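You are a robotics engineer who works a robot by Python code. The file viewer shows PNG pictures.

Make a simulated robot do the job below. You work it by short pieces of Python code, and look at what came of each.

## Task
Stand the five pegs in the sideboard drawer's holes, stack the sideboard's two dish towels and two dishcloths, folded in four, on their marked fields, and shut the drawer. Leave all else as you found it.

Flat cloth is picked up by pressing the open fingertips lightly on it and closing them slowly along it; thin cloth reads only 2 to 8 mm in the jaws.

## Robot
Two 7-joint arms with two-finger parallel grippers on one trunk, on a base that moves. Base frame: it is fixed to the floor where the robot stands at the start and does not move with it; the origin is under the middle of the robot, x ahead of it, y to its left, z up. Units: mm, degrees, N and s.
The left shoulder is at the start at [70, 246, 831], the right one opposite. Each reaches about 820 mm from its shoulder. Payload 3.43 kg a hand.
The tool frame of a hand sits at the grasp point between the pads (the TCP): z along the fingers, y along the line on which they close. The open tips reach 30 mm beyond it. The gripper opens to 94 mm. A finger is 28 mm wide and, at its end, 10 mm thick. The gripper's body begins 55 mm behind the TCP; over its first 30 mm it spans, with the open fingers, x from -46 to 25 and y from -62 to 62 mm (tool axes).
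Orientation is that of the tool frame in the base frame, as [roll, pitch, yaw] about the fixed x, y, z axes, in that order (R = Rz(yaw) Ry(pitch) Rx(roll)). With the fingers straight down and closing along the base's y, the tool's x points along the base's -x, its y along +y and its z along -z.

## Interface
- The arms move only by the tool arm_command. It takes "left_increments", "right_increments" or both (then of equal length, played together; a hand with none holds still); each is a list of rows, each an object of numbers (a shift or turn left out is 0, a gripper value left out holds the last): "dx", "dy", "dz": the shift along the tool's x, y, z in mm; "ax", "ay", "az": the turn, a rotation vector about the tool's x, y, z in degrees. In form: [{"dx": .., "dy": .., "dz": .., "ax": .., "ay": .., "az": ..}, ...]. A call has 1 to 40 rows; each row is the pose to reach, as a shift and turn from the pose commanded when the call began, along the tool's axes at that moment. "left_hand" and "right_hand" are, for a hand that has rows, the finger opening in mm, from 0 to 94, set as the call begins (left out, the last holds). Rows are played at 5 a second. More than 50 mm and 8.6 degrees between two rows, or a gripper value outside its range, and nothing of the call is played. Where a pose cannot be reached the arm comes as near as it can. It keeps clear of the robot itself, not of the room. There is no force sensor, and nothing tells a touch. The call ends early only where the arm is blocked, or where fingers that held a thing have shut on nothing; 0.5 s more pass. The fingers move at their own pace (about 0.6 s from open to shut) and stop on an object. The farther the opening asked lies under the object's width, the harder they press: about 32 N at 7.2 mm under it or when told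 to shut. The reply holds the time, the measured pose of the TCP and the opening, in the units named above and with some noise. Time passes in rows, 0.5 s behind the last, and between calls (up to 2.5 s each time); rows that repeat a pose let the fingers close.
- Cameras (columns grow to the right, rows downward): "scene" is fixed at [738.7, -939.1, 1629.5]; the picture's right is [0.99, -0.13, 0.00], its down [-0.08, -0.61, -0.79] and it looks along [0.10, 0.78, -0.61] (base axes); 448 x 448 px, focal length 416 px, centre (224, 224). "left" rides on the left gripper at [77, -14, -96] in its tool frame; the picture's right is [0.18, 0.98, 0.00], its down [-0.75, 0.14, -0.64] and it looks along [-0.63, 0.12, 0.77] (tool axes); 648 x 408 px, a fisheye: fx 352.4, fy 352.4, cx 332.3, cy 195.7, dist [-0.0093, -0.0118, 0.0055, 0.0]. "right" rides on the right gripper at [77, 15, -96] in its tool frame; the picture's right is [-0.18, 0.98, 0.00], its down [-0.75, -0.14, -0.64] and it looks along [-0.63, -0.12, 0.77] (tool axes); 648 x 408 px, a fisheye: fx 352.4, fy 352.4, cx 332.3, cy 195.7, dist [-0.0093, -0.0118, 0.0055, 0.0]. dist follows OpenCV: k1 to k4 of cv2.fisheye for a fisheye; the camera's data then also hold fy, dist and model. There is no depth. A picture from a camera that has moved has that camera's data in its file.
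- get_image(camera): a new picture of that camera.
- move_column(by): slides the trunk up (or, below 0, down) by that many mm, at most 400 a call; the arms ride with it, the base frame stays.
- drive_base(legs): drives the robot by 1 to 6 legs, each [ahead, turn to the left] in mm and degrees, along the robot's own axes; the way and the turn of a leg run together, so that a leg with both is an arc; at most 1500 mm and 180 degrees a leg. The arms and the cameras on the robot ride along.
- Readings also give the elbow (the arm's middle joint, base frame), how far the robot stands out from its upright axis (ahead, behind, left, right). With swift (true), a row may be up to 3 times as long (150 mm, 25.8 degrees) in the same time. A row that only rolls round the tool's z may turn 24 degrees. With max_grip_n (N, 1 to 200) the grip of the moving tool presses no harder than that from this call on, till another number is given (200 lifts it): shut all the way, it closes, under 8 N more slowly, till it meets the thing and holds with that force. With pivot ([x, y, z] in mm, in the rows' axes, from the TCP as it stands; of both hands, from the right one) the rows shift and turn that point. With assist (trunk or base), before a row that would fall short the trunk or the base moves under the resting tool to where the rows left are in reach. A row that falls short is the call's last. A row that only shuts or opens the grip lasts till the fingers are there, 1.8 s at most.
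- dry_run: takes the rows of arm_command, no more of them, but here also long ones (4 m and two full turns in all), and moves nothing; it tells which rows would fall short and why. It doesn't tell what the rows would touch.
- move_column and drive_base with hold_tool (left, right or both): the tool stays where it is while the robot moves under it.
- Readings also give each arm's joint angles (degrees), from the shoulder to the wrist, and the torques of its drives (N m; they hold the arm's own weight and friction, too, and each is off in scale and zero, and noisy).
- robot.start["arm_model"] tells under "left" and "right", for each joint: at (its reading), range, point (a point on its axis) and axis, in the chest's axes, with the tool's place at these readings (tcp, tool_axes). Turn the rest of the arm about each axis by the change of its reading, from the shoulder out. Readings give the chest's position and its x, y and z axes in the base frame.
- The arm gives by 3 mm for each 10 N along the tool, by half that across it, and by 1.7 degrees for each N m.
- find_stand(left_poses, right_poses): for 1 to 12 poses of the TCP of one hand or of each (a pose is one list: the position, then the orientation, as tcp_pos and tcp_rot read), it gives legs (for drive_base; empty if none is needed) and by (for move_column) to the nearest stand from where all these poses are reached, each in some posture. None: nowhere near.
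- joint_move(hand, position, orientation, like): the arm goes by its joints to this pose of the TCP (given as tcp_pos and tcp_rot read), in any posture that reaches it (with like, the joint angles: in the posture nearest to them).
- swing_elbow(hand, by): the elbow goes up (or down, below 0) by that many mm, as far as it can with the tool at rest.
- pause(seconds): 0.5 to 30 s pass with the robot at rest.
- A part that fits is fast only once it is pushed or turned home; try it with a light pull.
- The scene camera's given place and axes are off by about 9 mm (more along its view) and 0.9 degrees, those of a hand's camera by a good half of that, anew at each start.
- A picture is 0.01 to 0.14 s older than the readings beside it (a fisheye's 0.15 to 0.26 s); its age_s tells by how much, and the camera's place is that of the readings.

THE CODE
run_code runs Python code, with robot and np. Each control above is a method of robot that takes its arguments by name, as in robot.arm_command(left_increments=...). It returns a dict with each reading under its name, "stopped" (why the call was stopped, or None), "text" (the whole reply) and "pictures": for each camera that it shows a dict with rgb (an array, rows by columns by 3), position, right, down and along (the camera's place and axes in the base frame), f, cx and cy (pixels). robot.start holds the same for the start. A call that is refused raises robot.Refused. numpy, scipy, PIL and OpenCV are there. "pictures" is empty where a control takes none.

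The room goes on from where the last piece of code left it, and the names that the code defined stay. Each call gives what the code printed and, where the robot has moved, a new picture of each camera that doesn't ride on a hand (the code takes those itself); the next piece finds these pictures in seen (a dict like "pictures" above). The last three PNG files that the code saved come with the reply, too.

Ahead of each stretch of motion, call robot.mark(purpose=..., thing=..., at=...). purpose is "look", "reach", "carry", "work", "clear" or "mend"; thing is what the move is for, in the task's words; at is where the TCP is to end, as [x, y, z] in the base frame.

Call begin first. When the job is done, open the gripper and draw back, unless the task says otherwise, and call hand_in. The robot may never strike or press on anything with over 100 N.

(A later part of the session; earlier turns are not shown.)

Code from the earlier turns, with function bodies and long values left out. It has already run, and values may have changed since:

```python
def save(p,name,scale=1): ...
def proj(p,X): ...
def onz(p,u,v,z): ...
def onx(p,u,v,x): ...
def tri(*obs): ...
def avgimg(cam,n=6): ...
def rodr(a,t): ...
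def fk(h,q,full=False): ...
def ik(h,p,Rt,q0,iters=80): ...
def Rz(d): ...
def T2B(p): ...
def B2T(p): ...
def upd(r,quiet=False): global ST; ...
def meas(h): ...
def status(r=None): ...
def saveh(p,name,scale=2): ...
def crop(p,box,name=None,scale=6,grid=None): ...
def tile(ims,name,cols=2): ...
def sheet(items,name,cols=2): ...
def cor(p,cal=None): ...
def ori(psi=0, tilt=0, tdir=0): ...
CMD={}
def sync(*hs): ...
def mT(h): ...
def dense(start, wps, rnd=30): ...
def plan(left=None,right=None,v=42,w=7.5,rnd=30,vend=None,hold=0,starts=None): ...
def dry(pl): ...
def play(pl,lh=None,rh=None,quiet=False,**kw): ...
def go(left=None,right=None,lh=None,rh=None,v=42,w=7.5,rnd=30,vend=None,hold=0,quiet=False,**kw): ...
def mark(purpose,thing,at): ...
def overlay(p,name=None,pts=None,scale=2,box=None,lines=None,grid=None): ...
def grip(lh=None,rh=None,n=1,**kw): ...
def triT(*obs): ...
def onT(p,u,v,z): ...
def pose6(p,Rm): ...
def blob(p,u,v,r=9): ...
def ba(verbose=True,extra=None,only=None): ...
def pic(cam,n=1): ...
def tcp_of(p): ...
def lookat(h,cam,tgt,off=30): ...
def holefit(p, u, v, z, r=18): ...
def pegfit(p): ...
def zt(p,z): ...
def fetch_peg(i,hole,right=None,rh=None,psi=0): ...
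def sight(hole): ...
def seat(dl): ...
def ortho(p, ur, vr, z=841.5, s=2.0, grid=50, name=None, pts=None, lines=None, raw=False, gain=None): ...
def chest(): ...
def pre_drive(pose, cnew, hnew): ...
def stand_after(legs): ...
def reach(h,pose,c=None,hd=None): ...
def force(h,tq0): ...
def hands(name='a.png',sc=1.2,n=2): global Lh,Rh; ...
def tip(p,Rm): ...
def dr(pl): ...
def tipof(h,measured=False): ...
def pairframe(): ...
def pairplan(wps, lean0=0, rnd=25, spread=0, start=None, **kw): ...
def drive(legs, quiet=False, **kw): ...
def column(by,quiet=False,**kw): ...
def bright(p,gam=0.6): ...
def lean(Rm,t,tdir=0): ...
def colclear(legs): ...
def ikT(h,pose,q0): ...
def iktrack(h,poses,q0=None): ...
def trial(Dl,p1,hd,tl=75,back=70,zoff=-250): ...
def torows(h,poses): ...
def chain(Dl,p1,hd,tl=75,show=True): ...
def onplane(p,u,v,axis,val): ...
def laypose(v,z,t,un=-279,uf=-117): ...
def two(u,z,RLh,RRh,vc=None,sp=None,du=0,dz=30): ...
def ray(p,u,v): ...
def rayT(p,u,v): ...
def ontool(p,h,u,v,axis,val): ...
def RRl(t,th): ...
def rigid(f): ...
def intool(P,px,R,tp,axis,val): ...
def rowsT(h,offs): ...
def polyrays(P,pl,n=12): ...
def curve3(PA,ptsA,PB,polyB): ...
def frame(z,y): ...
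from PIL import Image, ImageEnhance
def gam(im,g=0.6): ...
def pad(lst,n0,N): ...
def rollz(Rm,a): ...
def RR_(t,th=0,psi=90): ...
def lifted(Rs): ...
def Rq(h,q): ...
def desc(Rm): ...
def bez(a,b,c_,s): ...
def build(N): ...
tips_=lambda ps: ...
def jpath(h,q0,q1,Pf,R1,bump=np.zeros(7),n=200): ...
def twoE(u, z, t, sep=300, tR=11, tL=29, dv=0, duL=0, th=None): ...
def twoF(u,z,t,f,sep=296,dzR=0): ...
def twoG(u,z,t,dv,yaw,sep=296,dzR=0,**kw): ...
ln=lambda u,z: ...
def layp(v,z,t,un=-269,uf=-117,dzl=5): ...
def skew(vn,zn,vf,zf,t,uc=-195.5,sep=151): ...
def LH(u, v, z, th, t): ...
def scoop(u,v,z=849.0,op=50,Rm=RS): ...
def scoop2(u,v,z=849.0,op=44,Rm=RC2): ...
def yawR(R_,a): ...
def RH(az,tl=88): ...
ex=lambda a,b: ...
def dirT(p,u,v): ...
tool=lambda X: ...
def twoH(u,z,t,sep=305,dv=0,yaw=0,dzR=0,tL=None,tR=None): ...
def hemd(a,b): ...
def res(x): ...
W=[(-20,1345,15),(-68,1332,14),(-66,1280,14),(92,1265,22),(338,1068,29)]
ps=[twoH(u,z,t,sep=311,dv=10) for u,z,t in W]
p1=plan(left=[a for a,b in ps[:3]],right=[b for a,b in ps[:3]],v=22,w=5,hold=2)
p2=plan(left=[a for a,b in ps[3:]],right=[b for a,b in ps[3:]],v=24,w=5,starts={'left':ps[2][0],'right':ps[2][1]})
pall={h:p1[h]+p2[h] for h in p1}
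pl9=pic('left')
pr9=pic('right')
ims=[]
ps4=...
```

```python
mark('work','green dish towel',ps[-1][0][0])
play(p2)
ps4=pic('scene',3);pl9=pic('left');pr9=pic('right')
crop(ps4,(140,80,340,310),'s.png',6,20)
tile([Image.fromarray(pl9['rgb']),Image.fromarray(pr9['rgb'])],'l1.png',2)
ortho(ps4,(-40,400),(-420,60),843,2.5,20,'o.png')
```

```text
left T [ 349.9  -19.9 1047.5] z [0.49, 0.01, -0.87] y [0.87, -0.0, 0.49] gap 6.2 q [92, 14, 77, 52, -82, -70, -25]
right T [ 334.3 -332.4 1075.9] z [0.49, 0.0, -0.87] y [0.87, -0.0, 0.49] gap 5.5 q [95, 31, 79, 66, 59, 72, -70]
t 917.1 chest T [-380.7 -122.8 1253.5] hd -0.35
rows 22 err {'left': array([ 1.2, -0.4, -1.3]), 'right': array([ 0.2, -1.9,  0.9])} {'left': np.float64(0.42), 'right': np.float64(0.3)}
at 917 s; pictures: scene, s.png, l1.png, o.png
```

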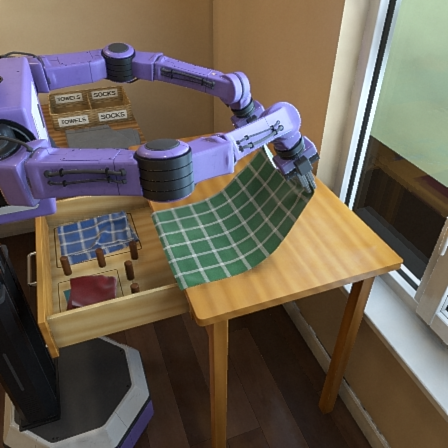

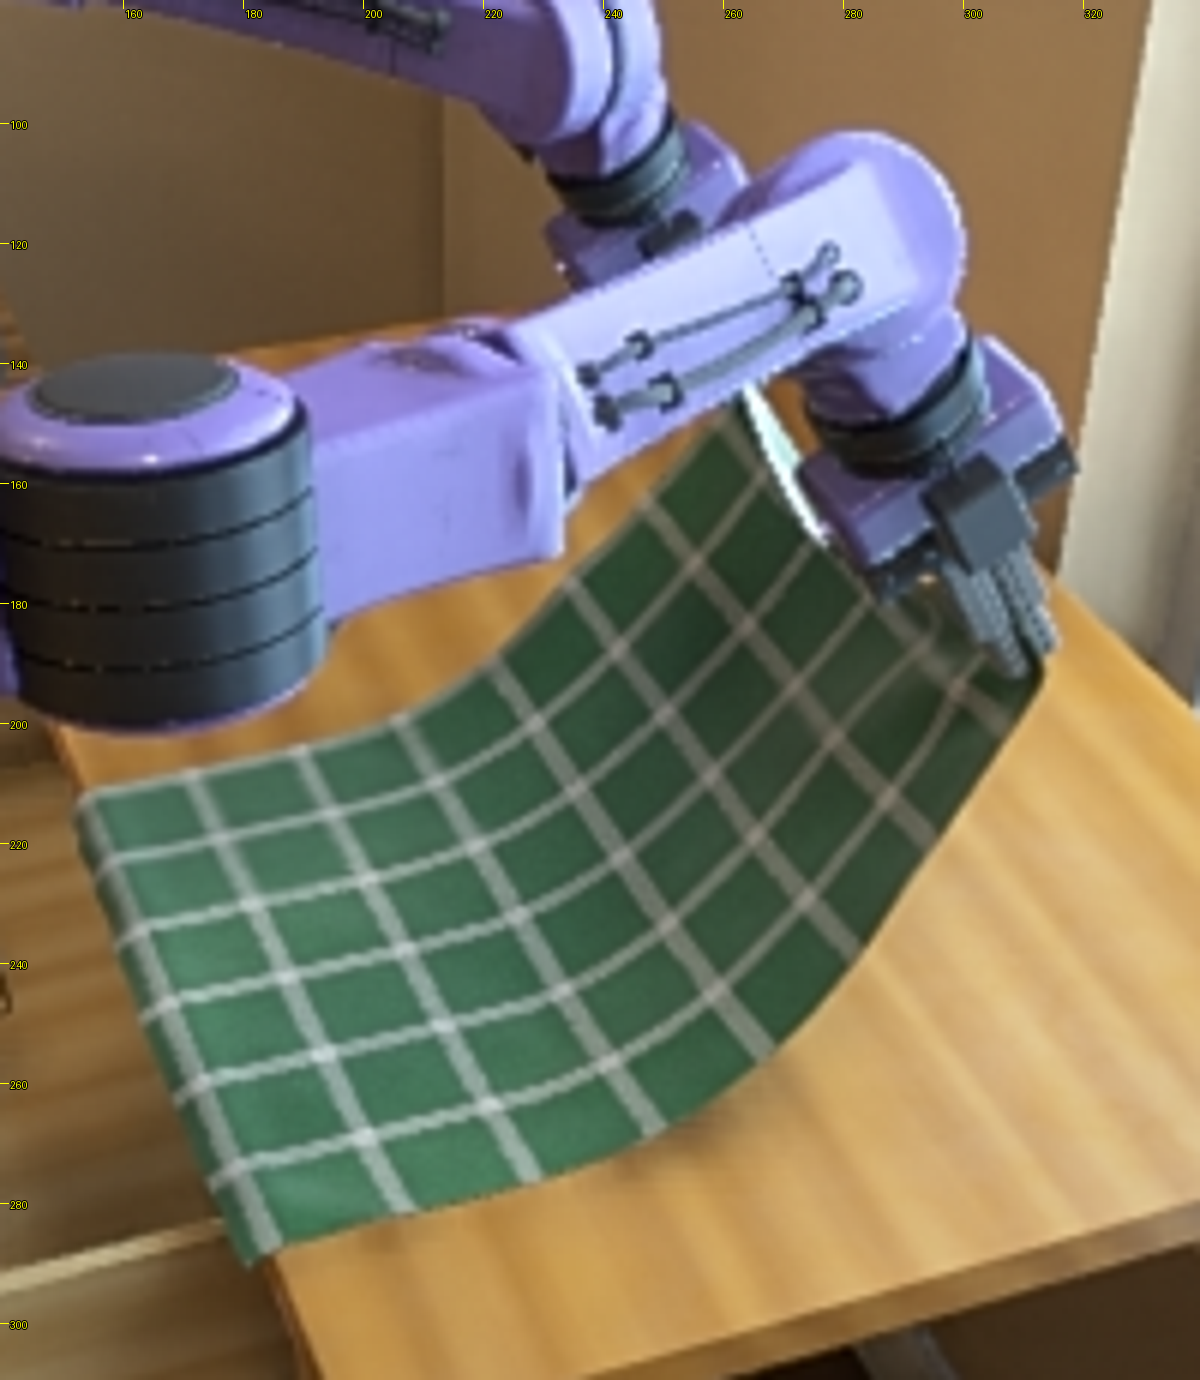

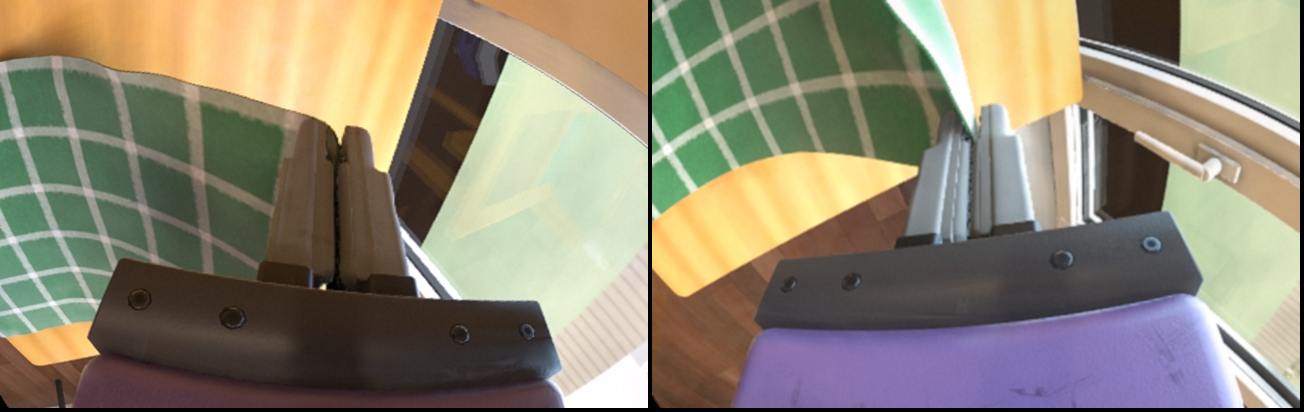

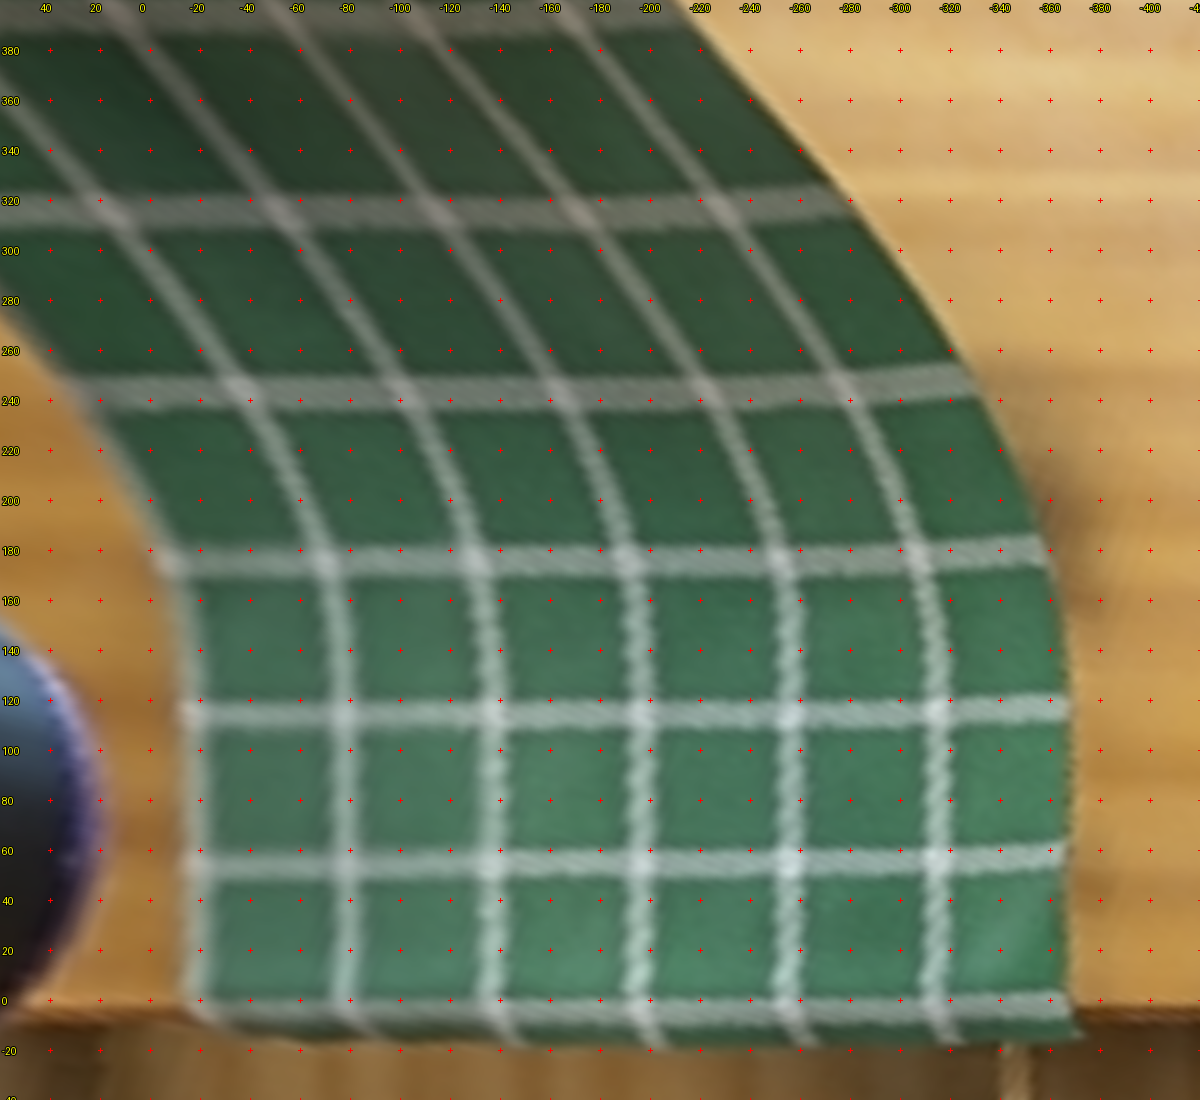

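```python
pl9=pic('left',2);pr9=pic('right',2)
tile([ortho(p,(-40,260),(-420,40),843,1.9,20) for p in (pl9,pr9)],'o.png',2)
```

```text
at 920 s; pictures: o.png
```

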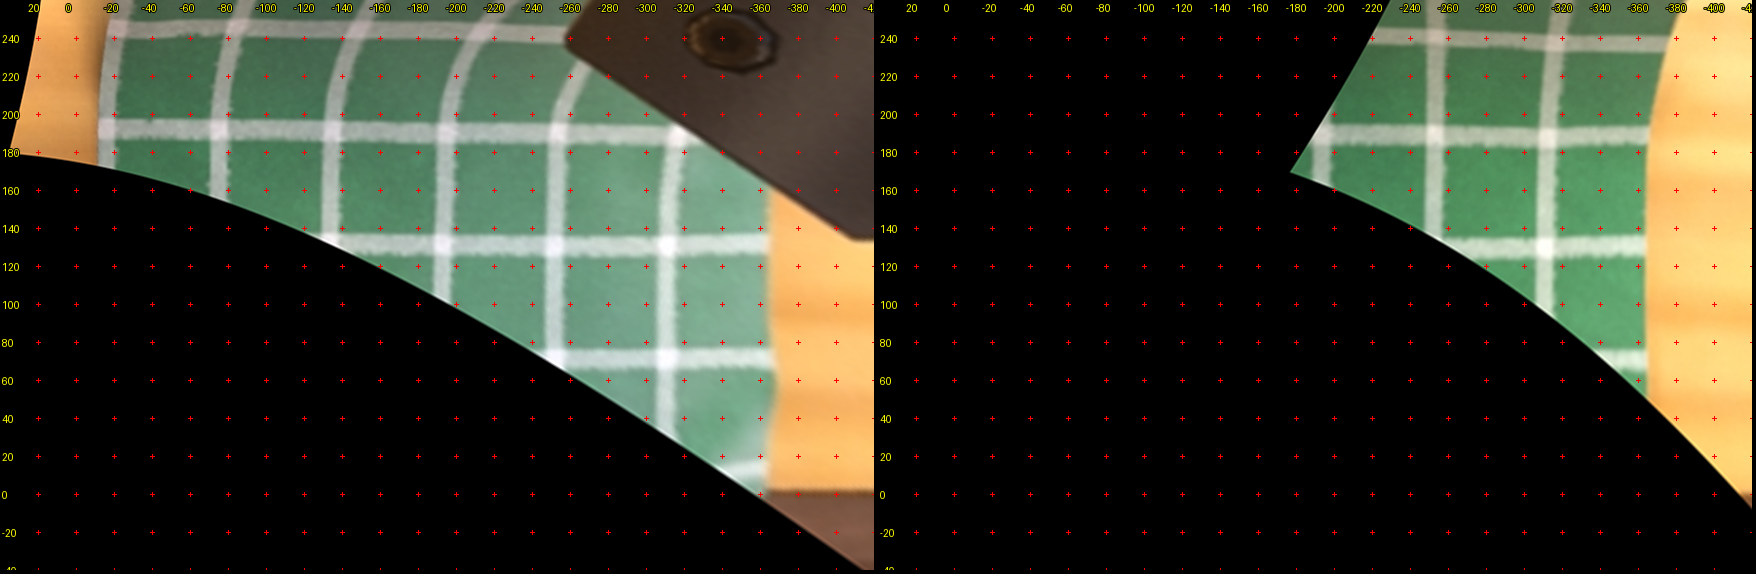

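```python
ps4=pic('scene',3)
ortho(ps4,(-40,260),(-420,40),843,2.5,20,'o.png')
```

```text
at 921 s; pictures: o.png
```

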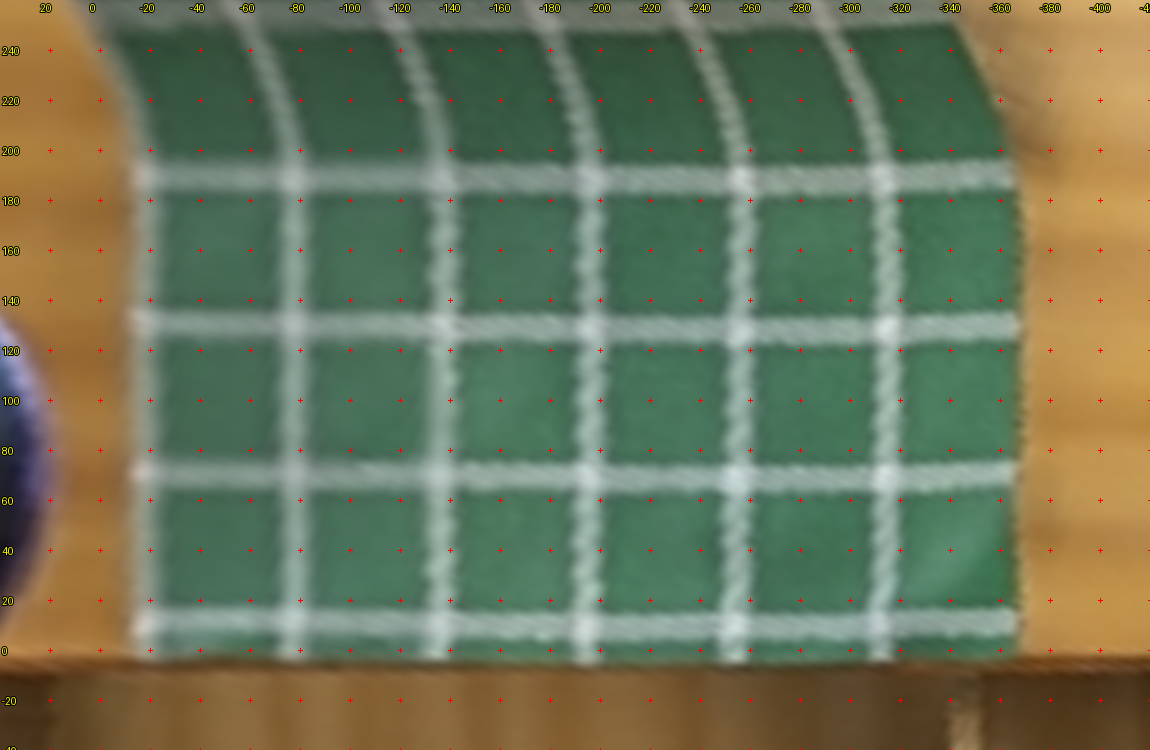

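```python
W=[(234,1088,31,5),(175,1036,35,2),(120,982,38,0)]
ps=[twoH(u,z,t,sep=312,dv=dv) for u,z,t,dv in W]
p1=plan(left=[a for a,b in ps],right=[b for a,b in ps],v=20,w=5,hold=1)
if dr(p1):
    mark('work','green dish towel',ps[-1][0][0])
    play(p1)
ps4=pic('scene',3);pl9=pic('left');pr9=pic('right')
crop(ps4,(140,130,300,310),'s.png',7,20)
tile([Image.fromarray(pl9['rgb']),Image.fromarray(pr9['rgb'])],'l1.png',2)
tile([ortho(p,(-40,320),(-420,40),846,1.4,20) for p in (pl9,pr9,ps4)],'o.png',3)
```

```text
16 rows: every row is in reach
left T [134.4 -29.1 963.3] z [0.62, 0.0, -0.79] y [0.79, 0.0, 0.62] gap 6.2 q [93, 35, 63, 115, -119, -79, 32]
right T [ 116.2 -341.7  988.5] z [0.61, -0.0, -0.79] y [0.79, 0.0, 0.61] gap 5.7 q [91, 64, 68, 127, 17, 72, -29]
t 925.8 chest T [-380.8 -122.6 1252.8] hd -0.35
rows 16 err {'left': array([ 0.9, -0.1, -1.4]), 'right': array([ 1.1, -0.7,  0.2])} {'left': np.float64(0.22), 'right': np.float64(0.25)}
at 926 s; pictures: scene, s.png, l1.png, o.png
```

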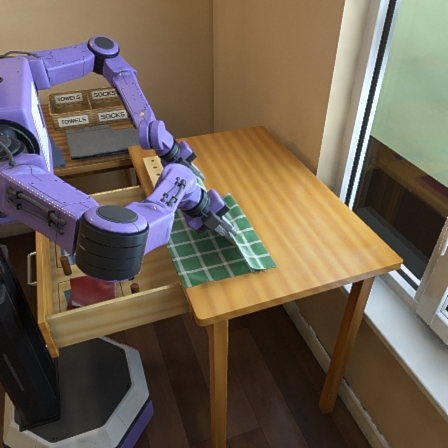

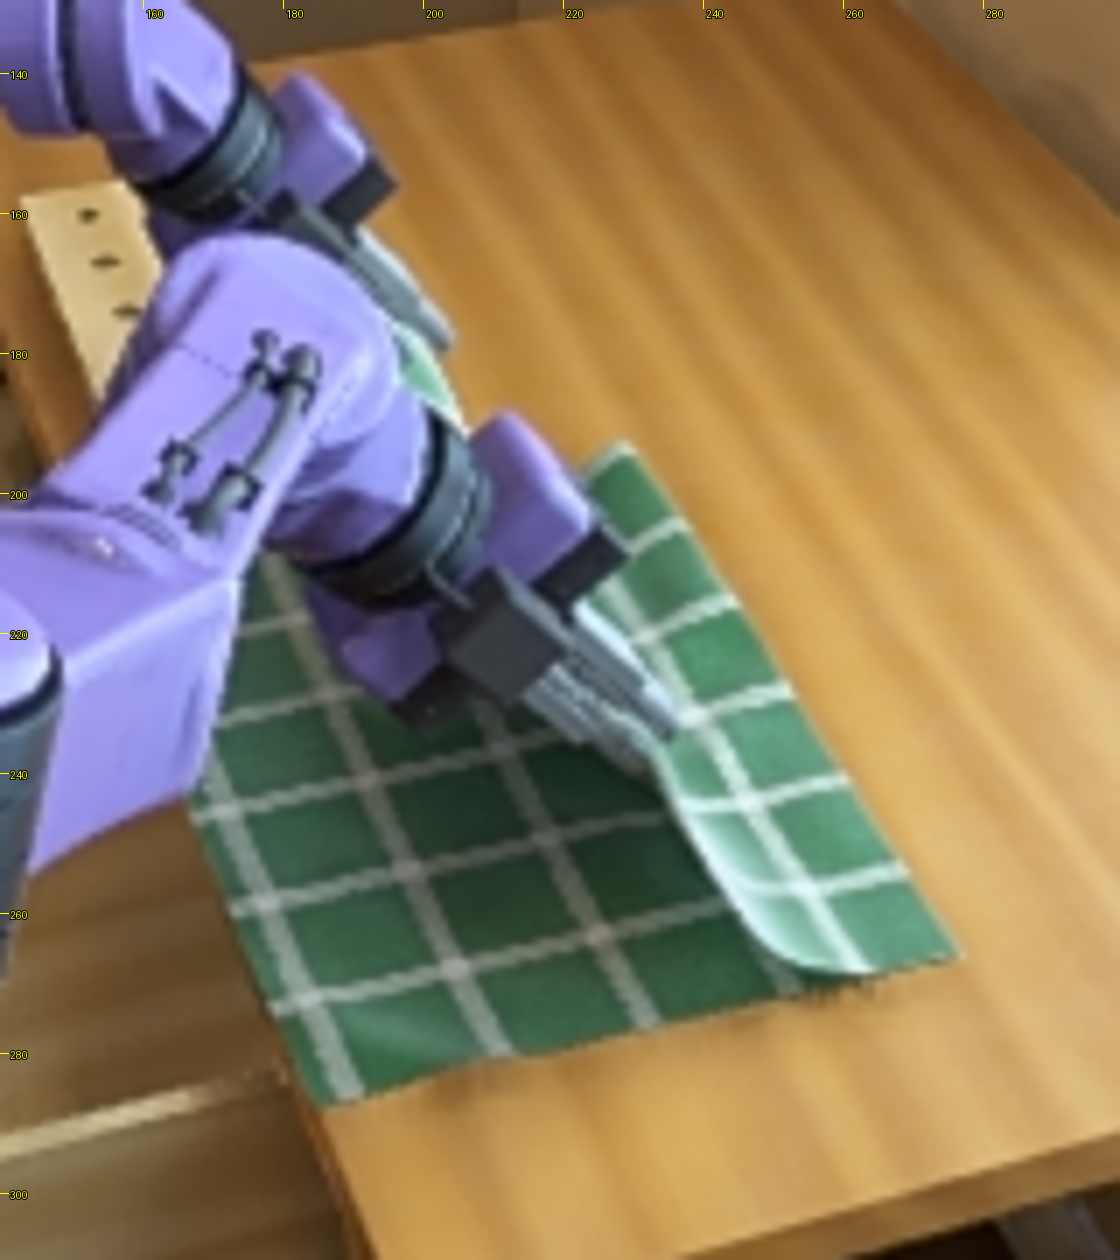

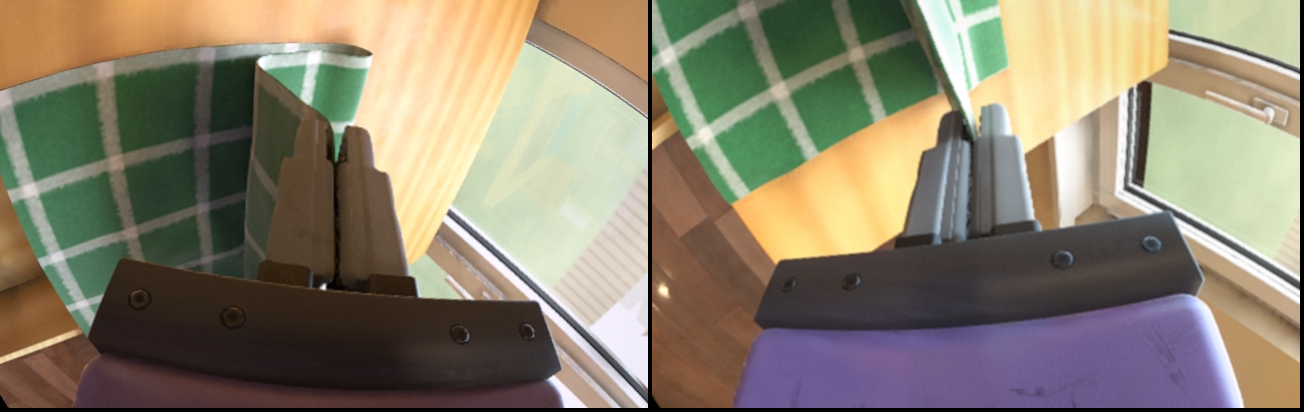

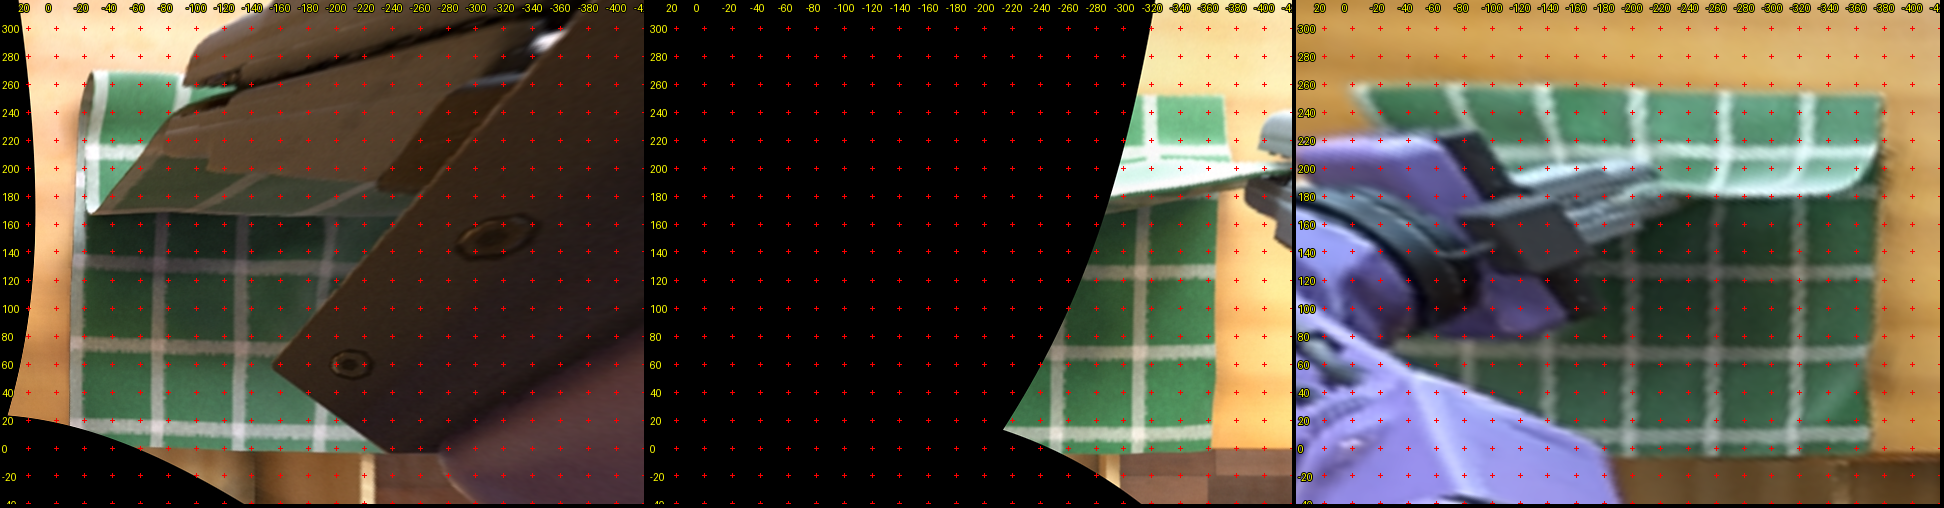

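```python
a,b=twoH(84,990,39,sep=312,dv=0)
mark('work','green dish towel',a[0])
go(left=[a],right=[b],v=14,hold=2)
def look1():
    global ps4,pl9,pr9
    ps4=pic('scene',3);pl9=pic('left');pr9=pic('right')
    crop(ps4,(140,130,300,310),'s.png',6,20)
    tile([Image.fromarray(pl9['rgb']),Image.fromarray(pr9['rgb'])],'l1.png',2)
    tile([ortho(p,(-40,320),(-420,40),849,1.4,20) for p in (pl9,pr9,ps4)],'o.png',3)
look1()
```

```text
left T [ 98.9 -29.  971.8] z [0.63, 0.01, -0.78] y [0.78, -0.0, 0.63] gap 6.2 q [94, 37, 62, 123, -119, -84, 38]
right T [  79.4 -342.3  996. ] z [0.63, -0.0, -0.78] y [0.78, -0.0, 0.63] gap 5.7 q [92, 68, 66, 135, 12, 76, -27]
t 927.6 chest T [-381.  -122.9 1252.8] hd -0.36
rows 7 err {'left': array([ 1.1,  0. , -1.1]), 'right': array([ 0.5, -1.3, -0.2])} {'left': np.float64(0.32), 'right': np.float64(0.17)}
at 928 s; pictures: scene, s.png, l1.png, o.png
```

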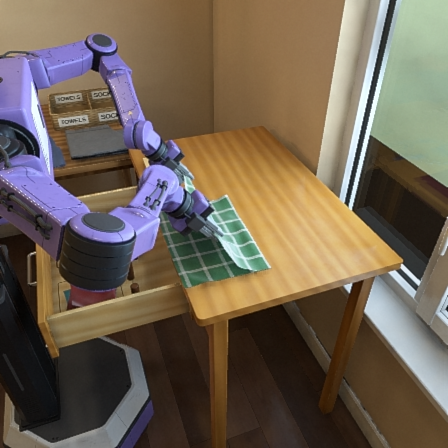

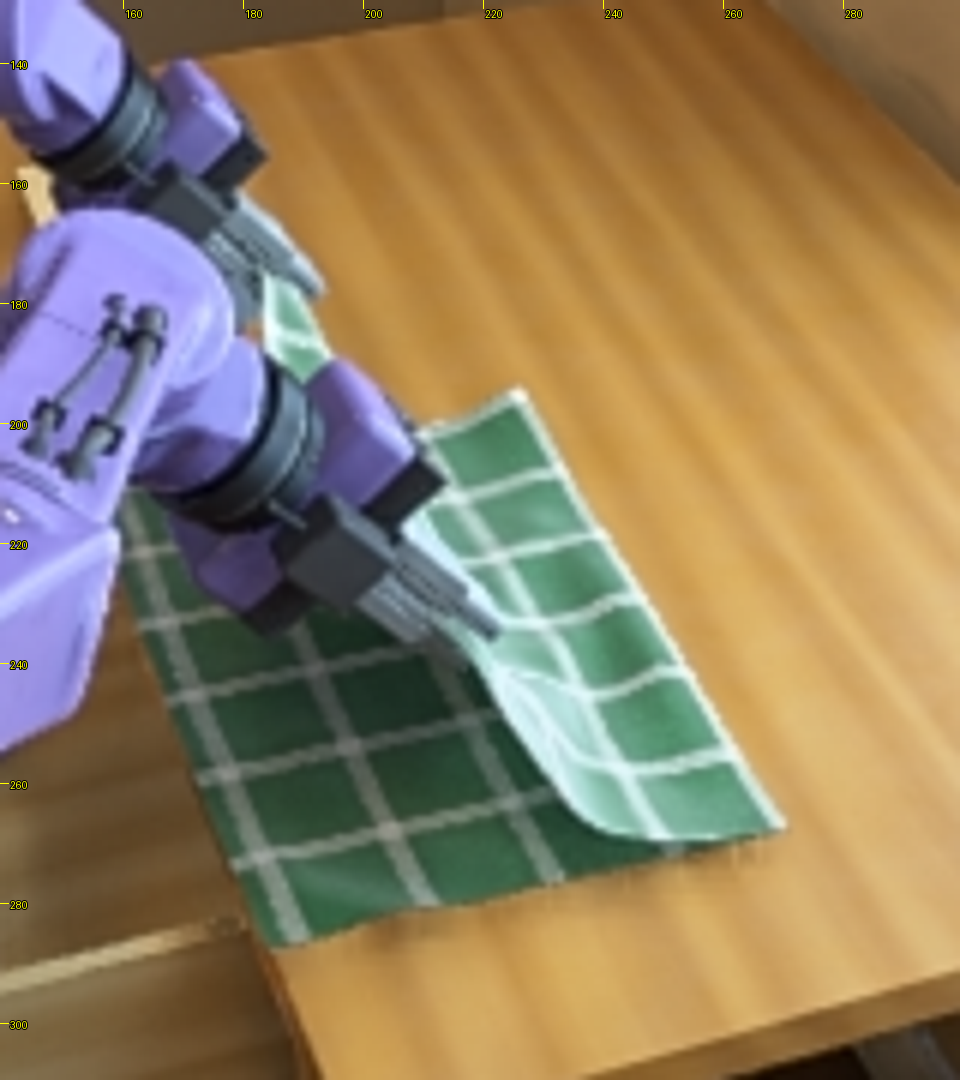

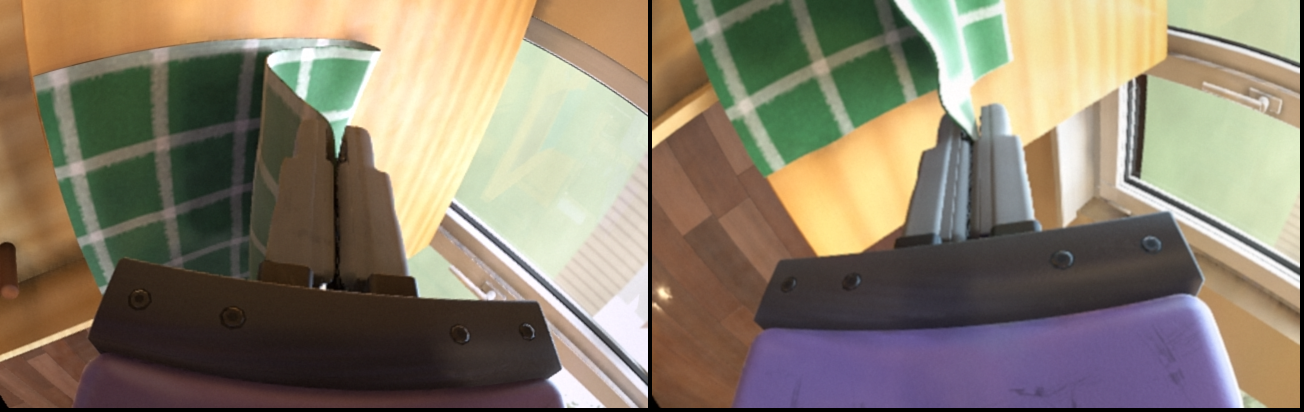

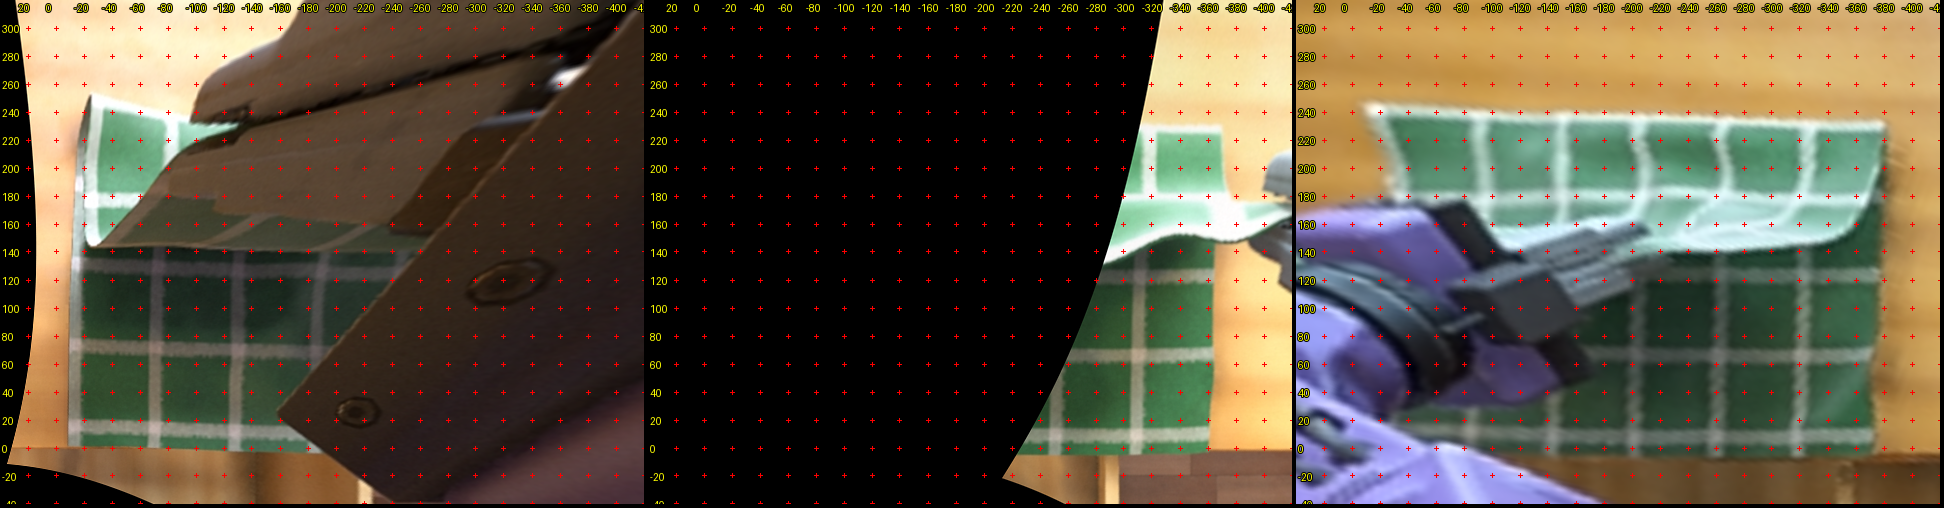

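```python
ps4=pic('scene',4);pl9=pic('left',2);pr9=pic('right',2)
tile([crop(pl9,(250,20,400,110),None,6,10),crop(pr9,(270,0,420,90),None,6,10),crop(ps4,(200,185,250,215),None,18,5),crop(ps4,(230,250,280,280),None,18,5)],'l1.png',2)
```

```text
at 930 s; pictures: l1.png
```

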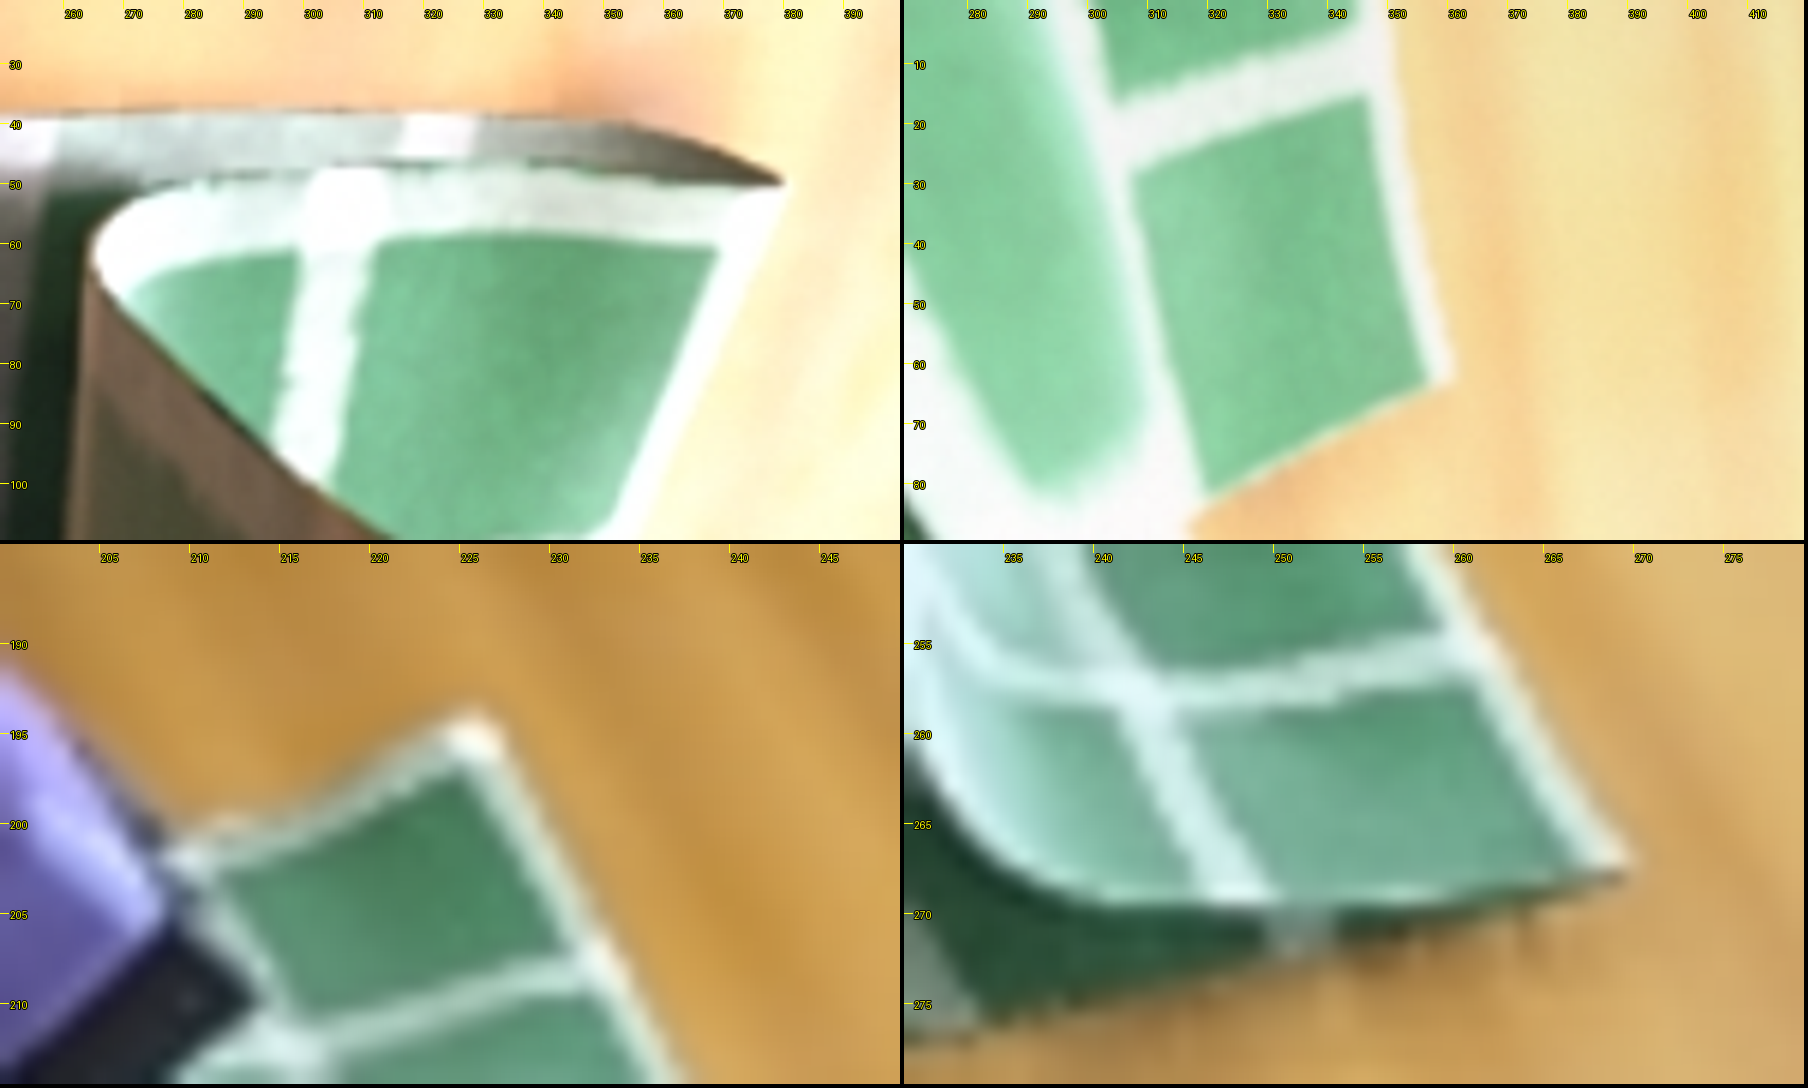

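```python
print('foldL',triT((pl9,380,50),(ps4,226.3,193.8)))
print('foldR',triT((pr9,359.5,62.5),(ps4,269.8,267.6)))
print('182L',triT((pl9,306,53),(ps4,210.5,201.5)))
print('182R s5',triT((pr9,303,23),(ps4,242,257.5)))
print('lower stripe L',onT(pl9,321,42,843),'edge',onT(pl9,321,38.5,843))
print('top edge L',[onT(pl9,306,47.5,z) for z in (848,852,856)])
```

```text
foldL (array([241.4, -20.8, 858.2]), [0.1, 0.1])
foldR (array([ 233.6, -374.3,  842.8]), [0.1, 0.1])
182L (array([182.6, -26.4, 843.4]), [1.9, 1.9])
182R s5 (array([ 176. , -318.2,  850.3]), [0.6, 0.6])
lower stripe L [192.5 -18.3 843. ] edge [191.9 -15.5 843. ]
top edge L [array([175.8, -20.2, 848. ]), array([172.7, -18.7, 852. ]), array([169.5, -17.2, 856. ])]
at 930 s; pictures: none, as the robot has not moved
```

```python
vL,vR=-25,-338
def pr2(uL,zL,tL,uR,zR,tR): return tip((uL,vL,zL),ori(-90,tL,0)),tip((uR,vR,zR),ori(-90,tR,0))
ps=[pr2(93,910,43,72,926,41),pr2(70,880,46,45,886,43),pr2(56,865,48,26,863,44)]
p1=plan(left=[a for a,b in ps],right=[b for a,b in ps],v=15,w=4,hold=1)
wd=[pr2(20,865,45,2,863,41),pr2(-12,868,41,-14,868,38),pr2(-14,935,34,-14,935,32)]
p2=plan(left=[a for a,b in wd],right=[b for a,b in wd],v=16,w=4,starts={'left':ps[-1][0],'right':ps[-1][1]})
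print(dr({h:p1[h]+p2[h] for h in p1}))
print(iktrack('left',[a for a,b in ps+wd]));print(iktrack('right',[b for a,b in ps+wd]))
```

```text
23 rows: right hand would fall short: row 19, 20, 21, 22, 23 (row 19: joint 4 at its end (1 is at the shoulder); short by 6.0 mm and 0.0 degrees; the last pose is in reach with the trunk moved by -350.0 mm; with assist the robot looks for a place from which the rows are in reach)
False
[([89, 36, 57, 125, -131, -88, 48], 0), ([83, 34, 54, 125, -139, -93, 56], 0), ([79, 33, 52, 124, -143, -97, 60], 0), ([78, 33, 52, 129, -140, -102, 62], 0), ([77, 34, 53, 133, -136, -105, 63], 0), ([87, 40, 61, 142, -117, -103, 55], 0)]
[([85, 67, 61, 136, -3, 76, -18], 0), ([78, 66, 57, 136, -18, 77, -10], 0), ([73, 64, 54, 135, -26, 79, -6], 0), ([74, 66, 53, 138, -25, 80, -8], 0), ([75, 68, 53, 141, -22, 80, -11], 0), ([98, 65, 49, 142, 11, 79, -19], 33)]
at 933 s; pictures: scene
```

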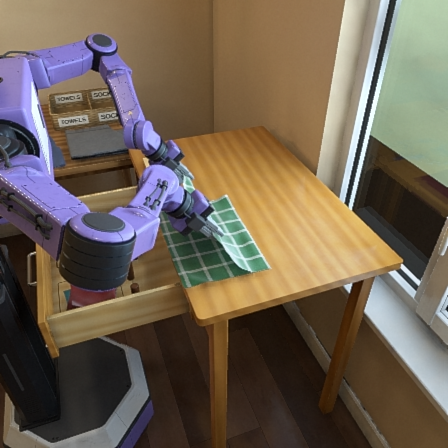

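```python
mark('work','green dish towel',ps[-1][0][0])
play(p1)
look1()
```

```text
left T [ 34.9 -24.4 883.6] z [0.74, 0.0, -0.67] y [0.67, -0.01, 0.74] gap 6.2 q [79, 33, 53, 124, -143, -97, 59]
right T [   5.8 -338.5  884.3] z [0.7, -0.0, -0.72] y [0.72, -0.0, 0.7] gap 5.5 q [74, 64, 54, 134, -26, 79, -6]
t 935.6 chest T [-380.9 -123.  1253.4] hd -0.35
rows 12 err {'left': array([ 1.2,  0.6, -1.5]), 'right': array([ 0.6, -0.5, -0.3])} {'left': np.float64(0.37), 'right': np.float64(0.22)}
at 936 s; pictures: scene, s.png, l1.png, o.png
```

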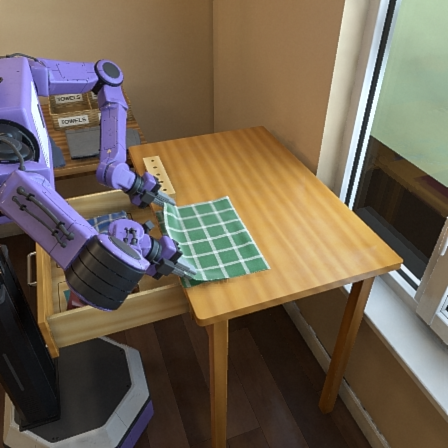

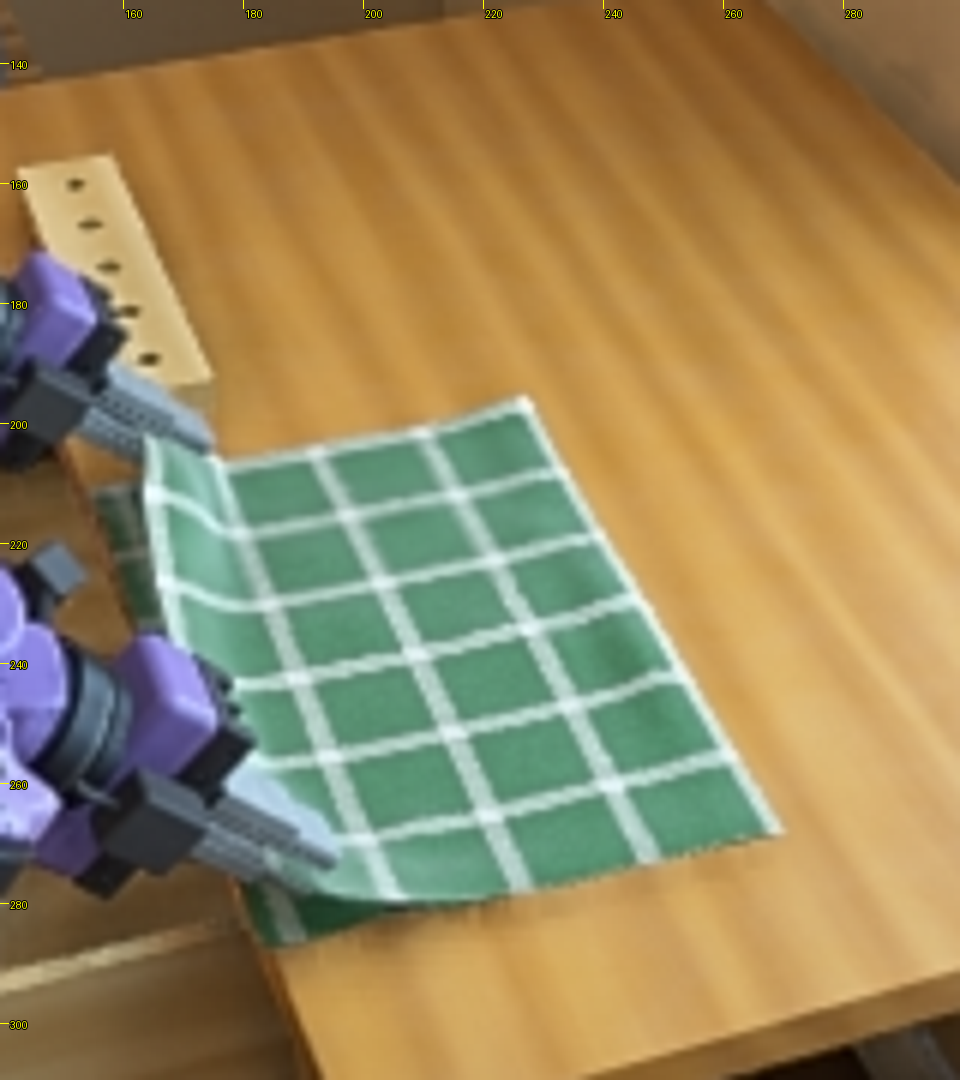

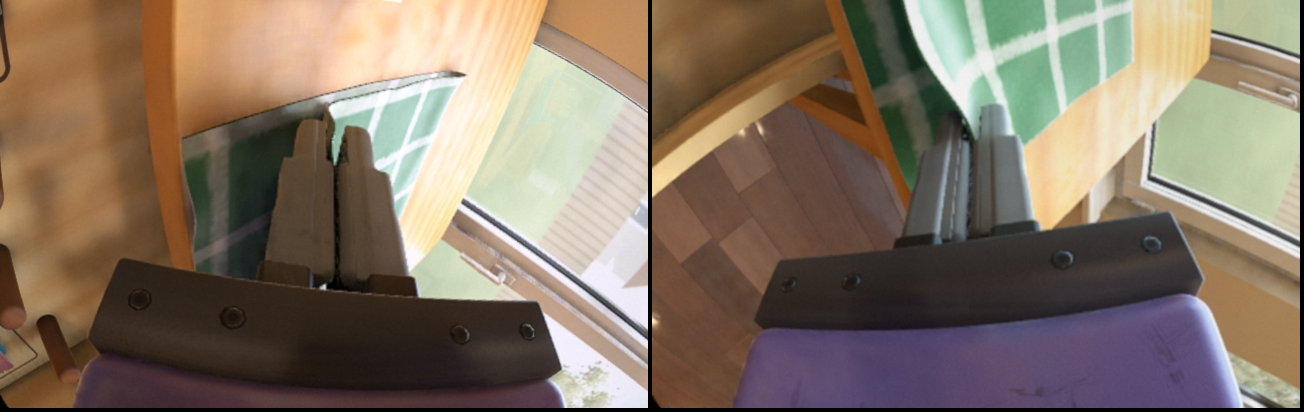

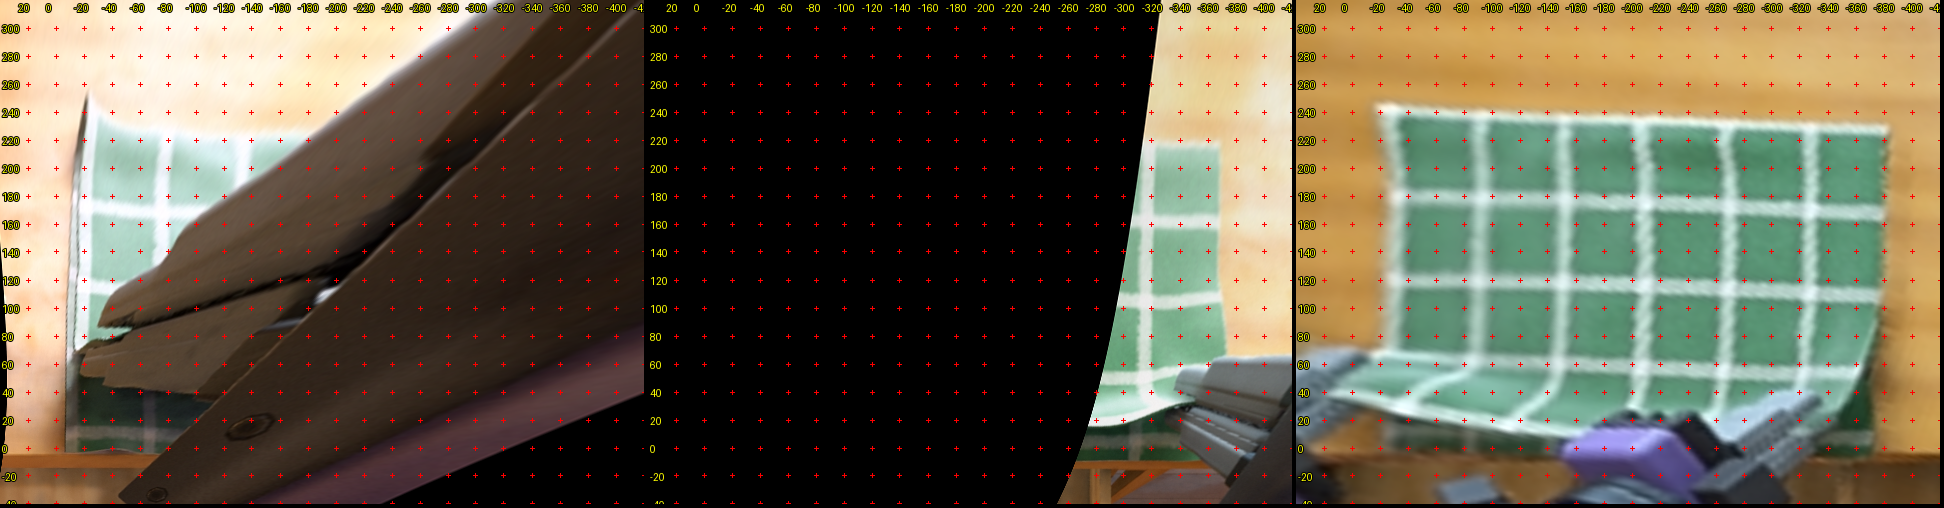

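```python
vcg=-192
Lw=[tip((20,vL,865),ori(-90,45,0)),tip((-10,vL,868),ori(-90,41,0)),tip((-12,vL-3,915),ori(-85,30,0)),tip((20,-110,935),ori(-40,12,0)),tip((40,vcg,895),ori(0,0,0))]
Rw=[tip((6,vR,863),ori(-90,41,0)),tip((-12,vR,868),ori(-90,35,0)),tip((-6,vR,912),ori(-95,18,0)),tip((100,-285,935),ori(-140,6,0)),tip((188,vcg,895),ori(-180,0,0))]
pA=plan(left=Lw[:3],right=Rw[:3],v=18,w=5,vend=18)
pB=plan(left=Lw[3:],right=Rw[3:],v=36,w=7.5,starts={'left':Lw[2],'right':Rw[2]})
pA={h:[CMD[h]]*2+pA[h] for h in pA}
print(len(pA['left']),len(pB['left']))
print(dr({h:pA[h]+pB[h] for h in pA}))
print(iktrack('left',Lw));print(iktrack('right',Rw))
```

```text
10 14
24 rows: every row is in reach
True
[([77, 34, 53, 129, -141, -102, 61], 0), ([76, 35, 53, 133, -136, -104, 62], 0), ([84, 40, 63, 138, -116, -99, 56], 0), ([82, 26, 79, 116, -85, -98, 85], 0), ([78, 7, 81, 88, -74, -94, 112], 0)]
[([74, 66, 53, 137, -24, 79, -8], 0), ([76, 68, 53, 140, -15, 79, -12], 0), ([88, 69, 62, 140, 25, 80, -28], 0), ([86, 47, 79, 109, 50, 89, -2], 0), ([77, 18, 85, 69, 54, 93, 24], 0)]
at 938 s; pictures: scene
```

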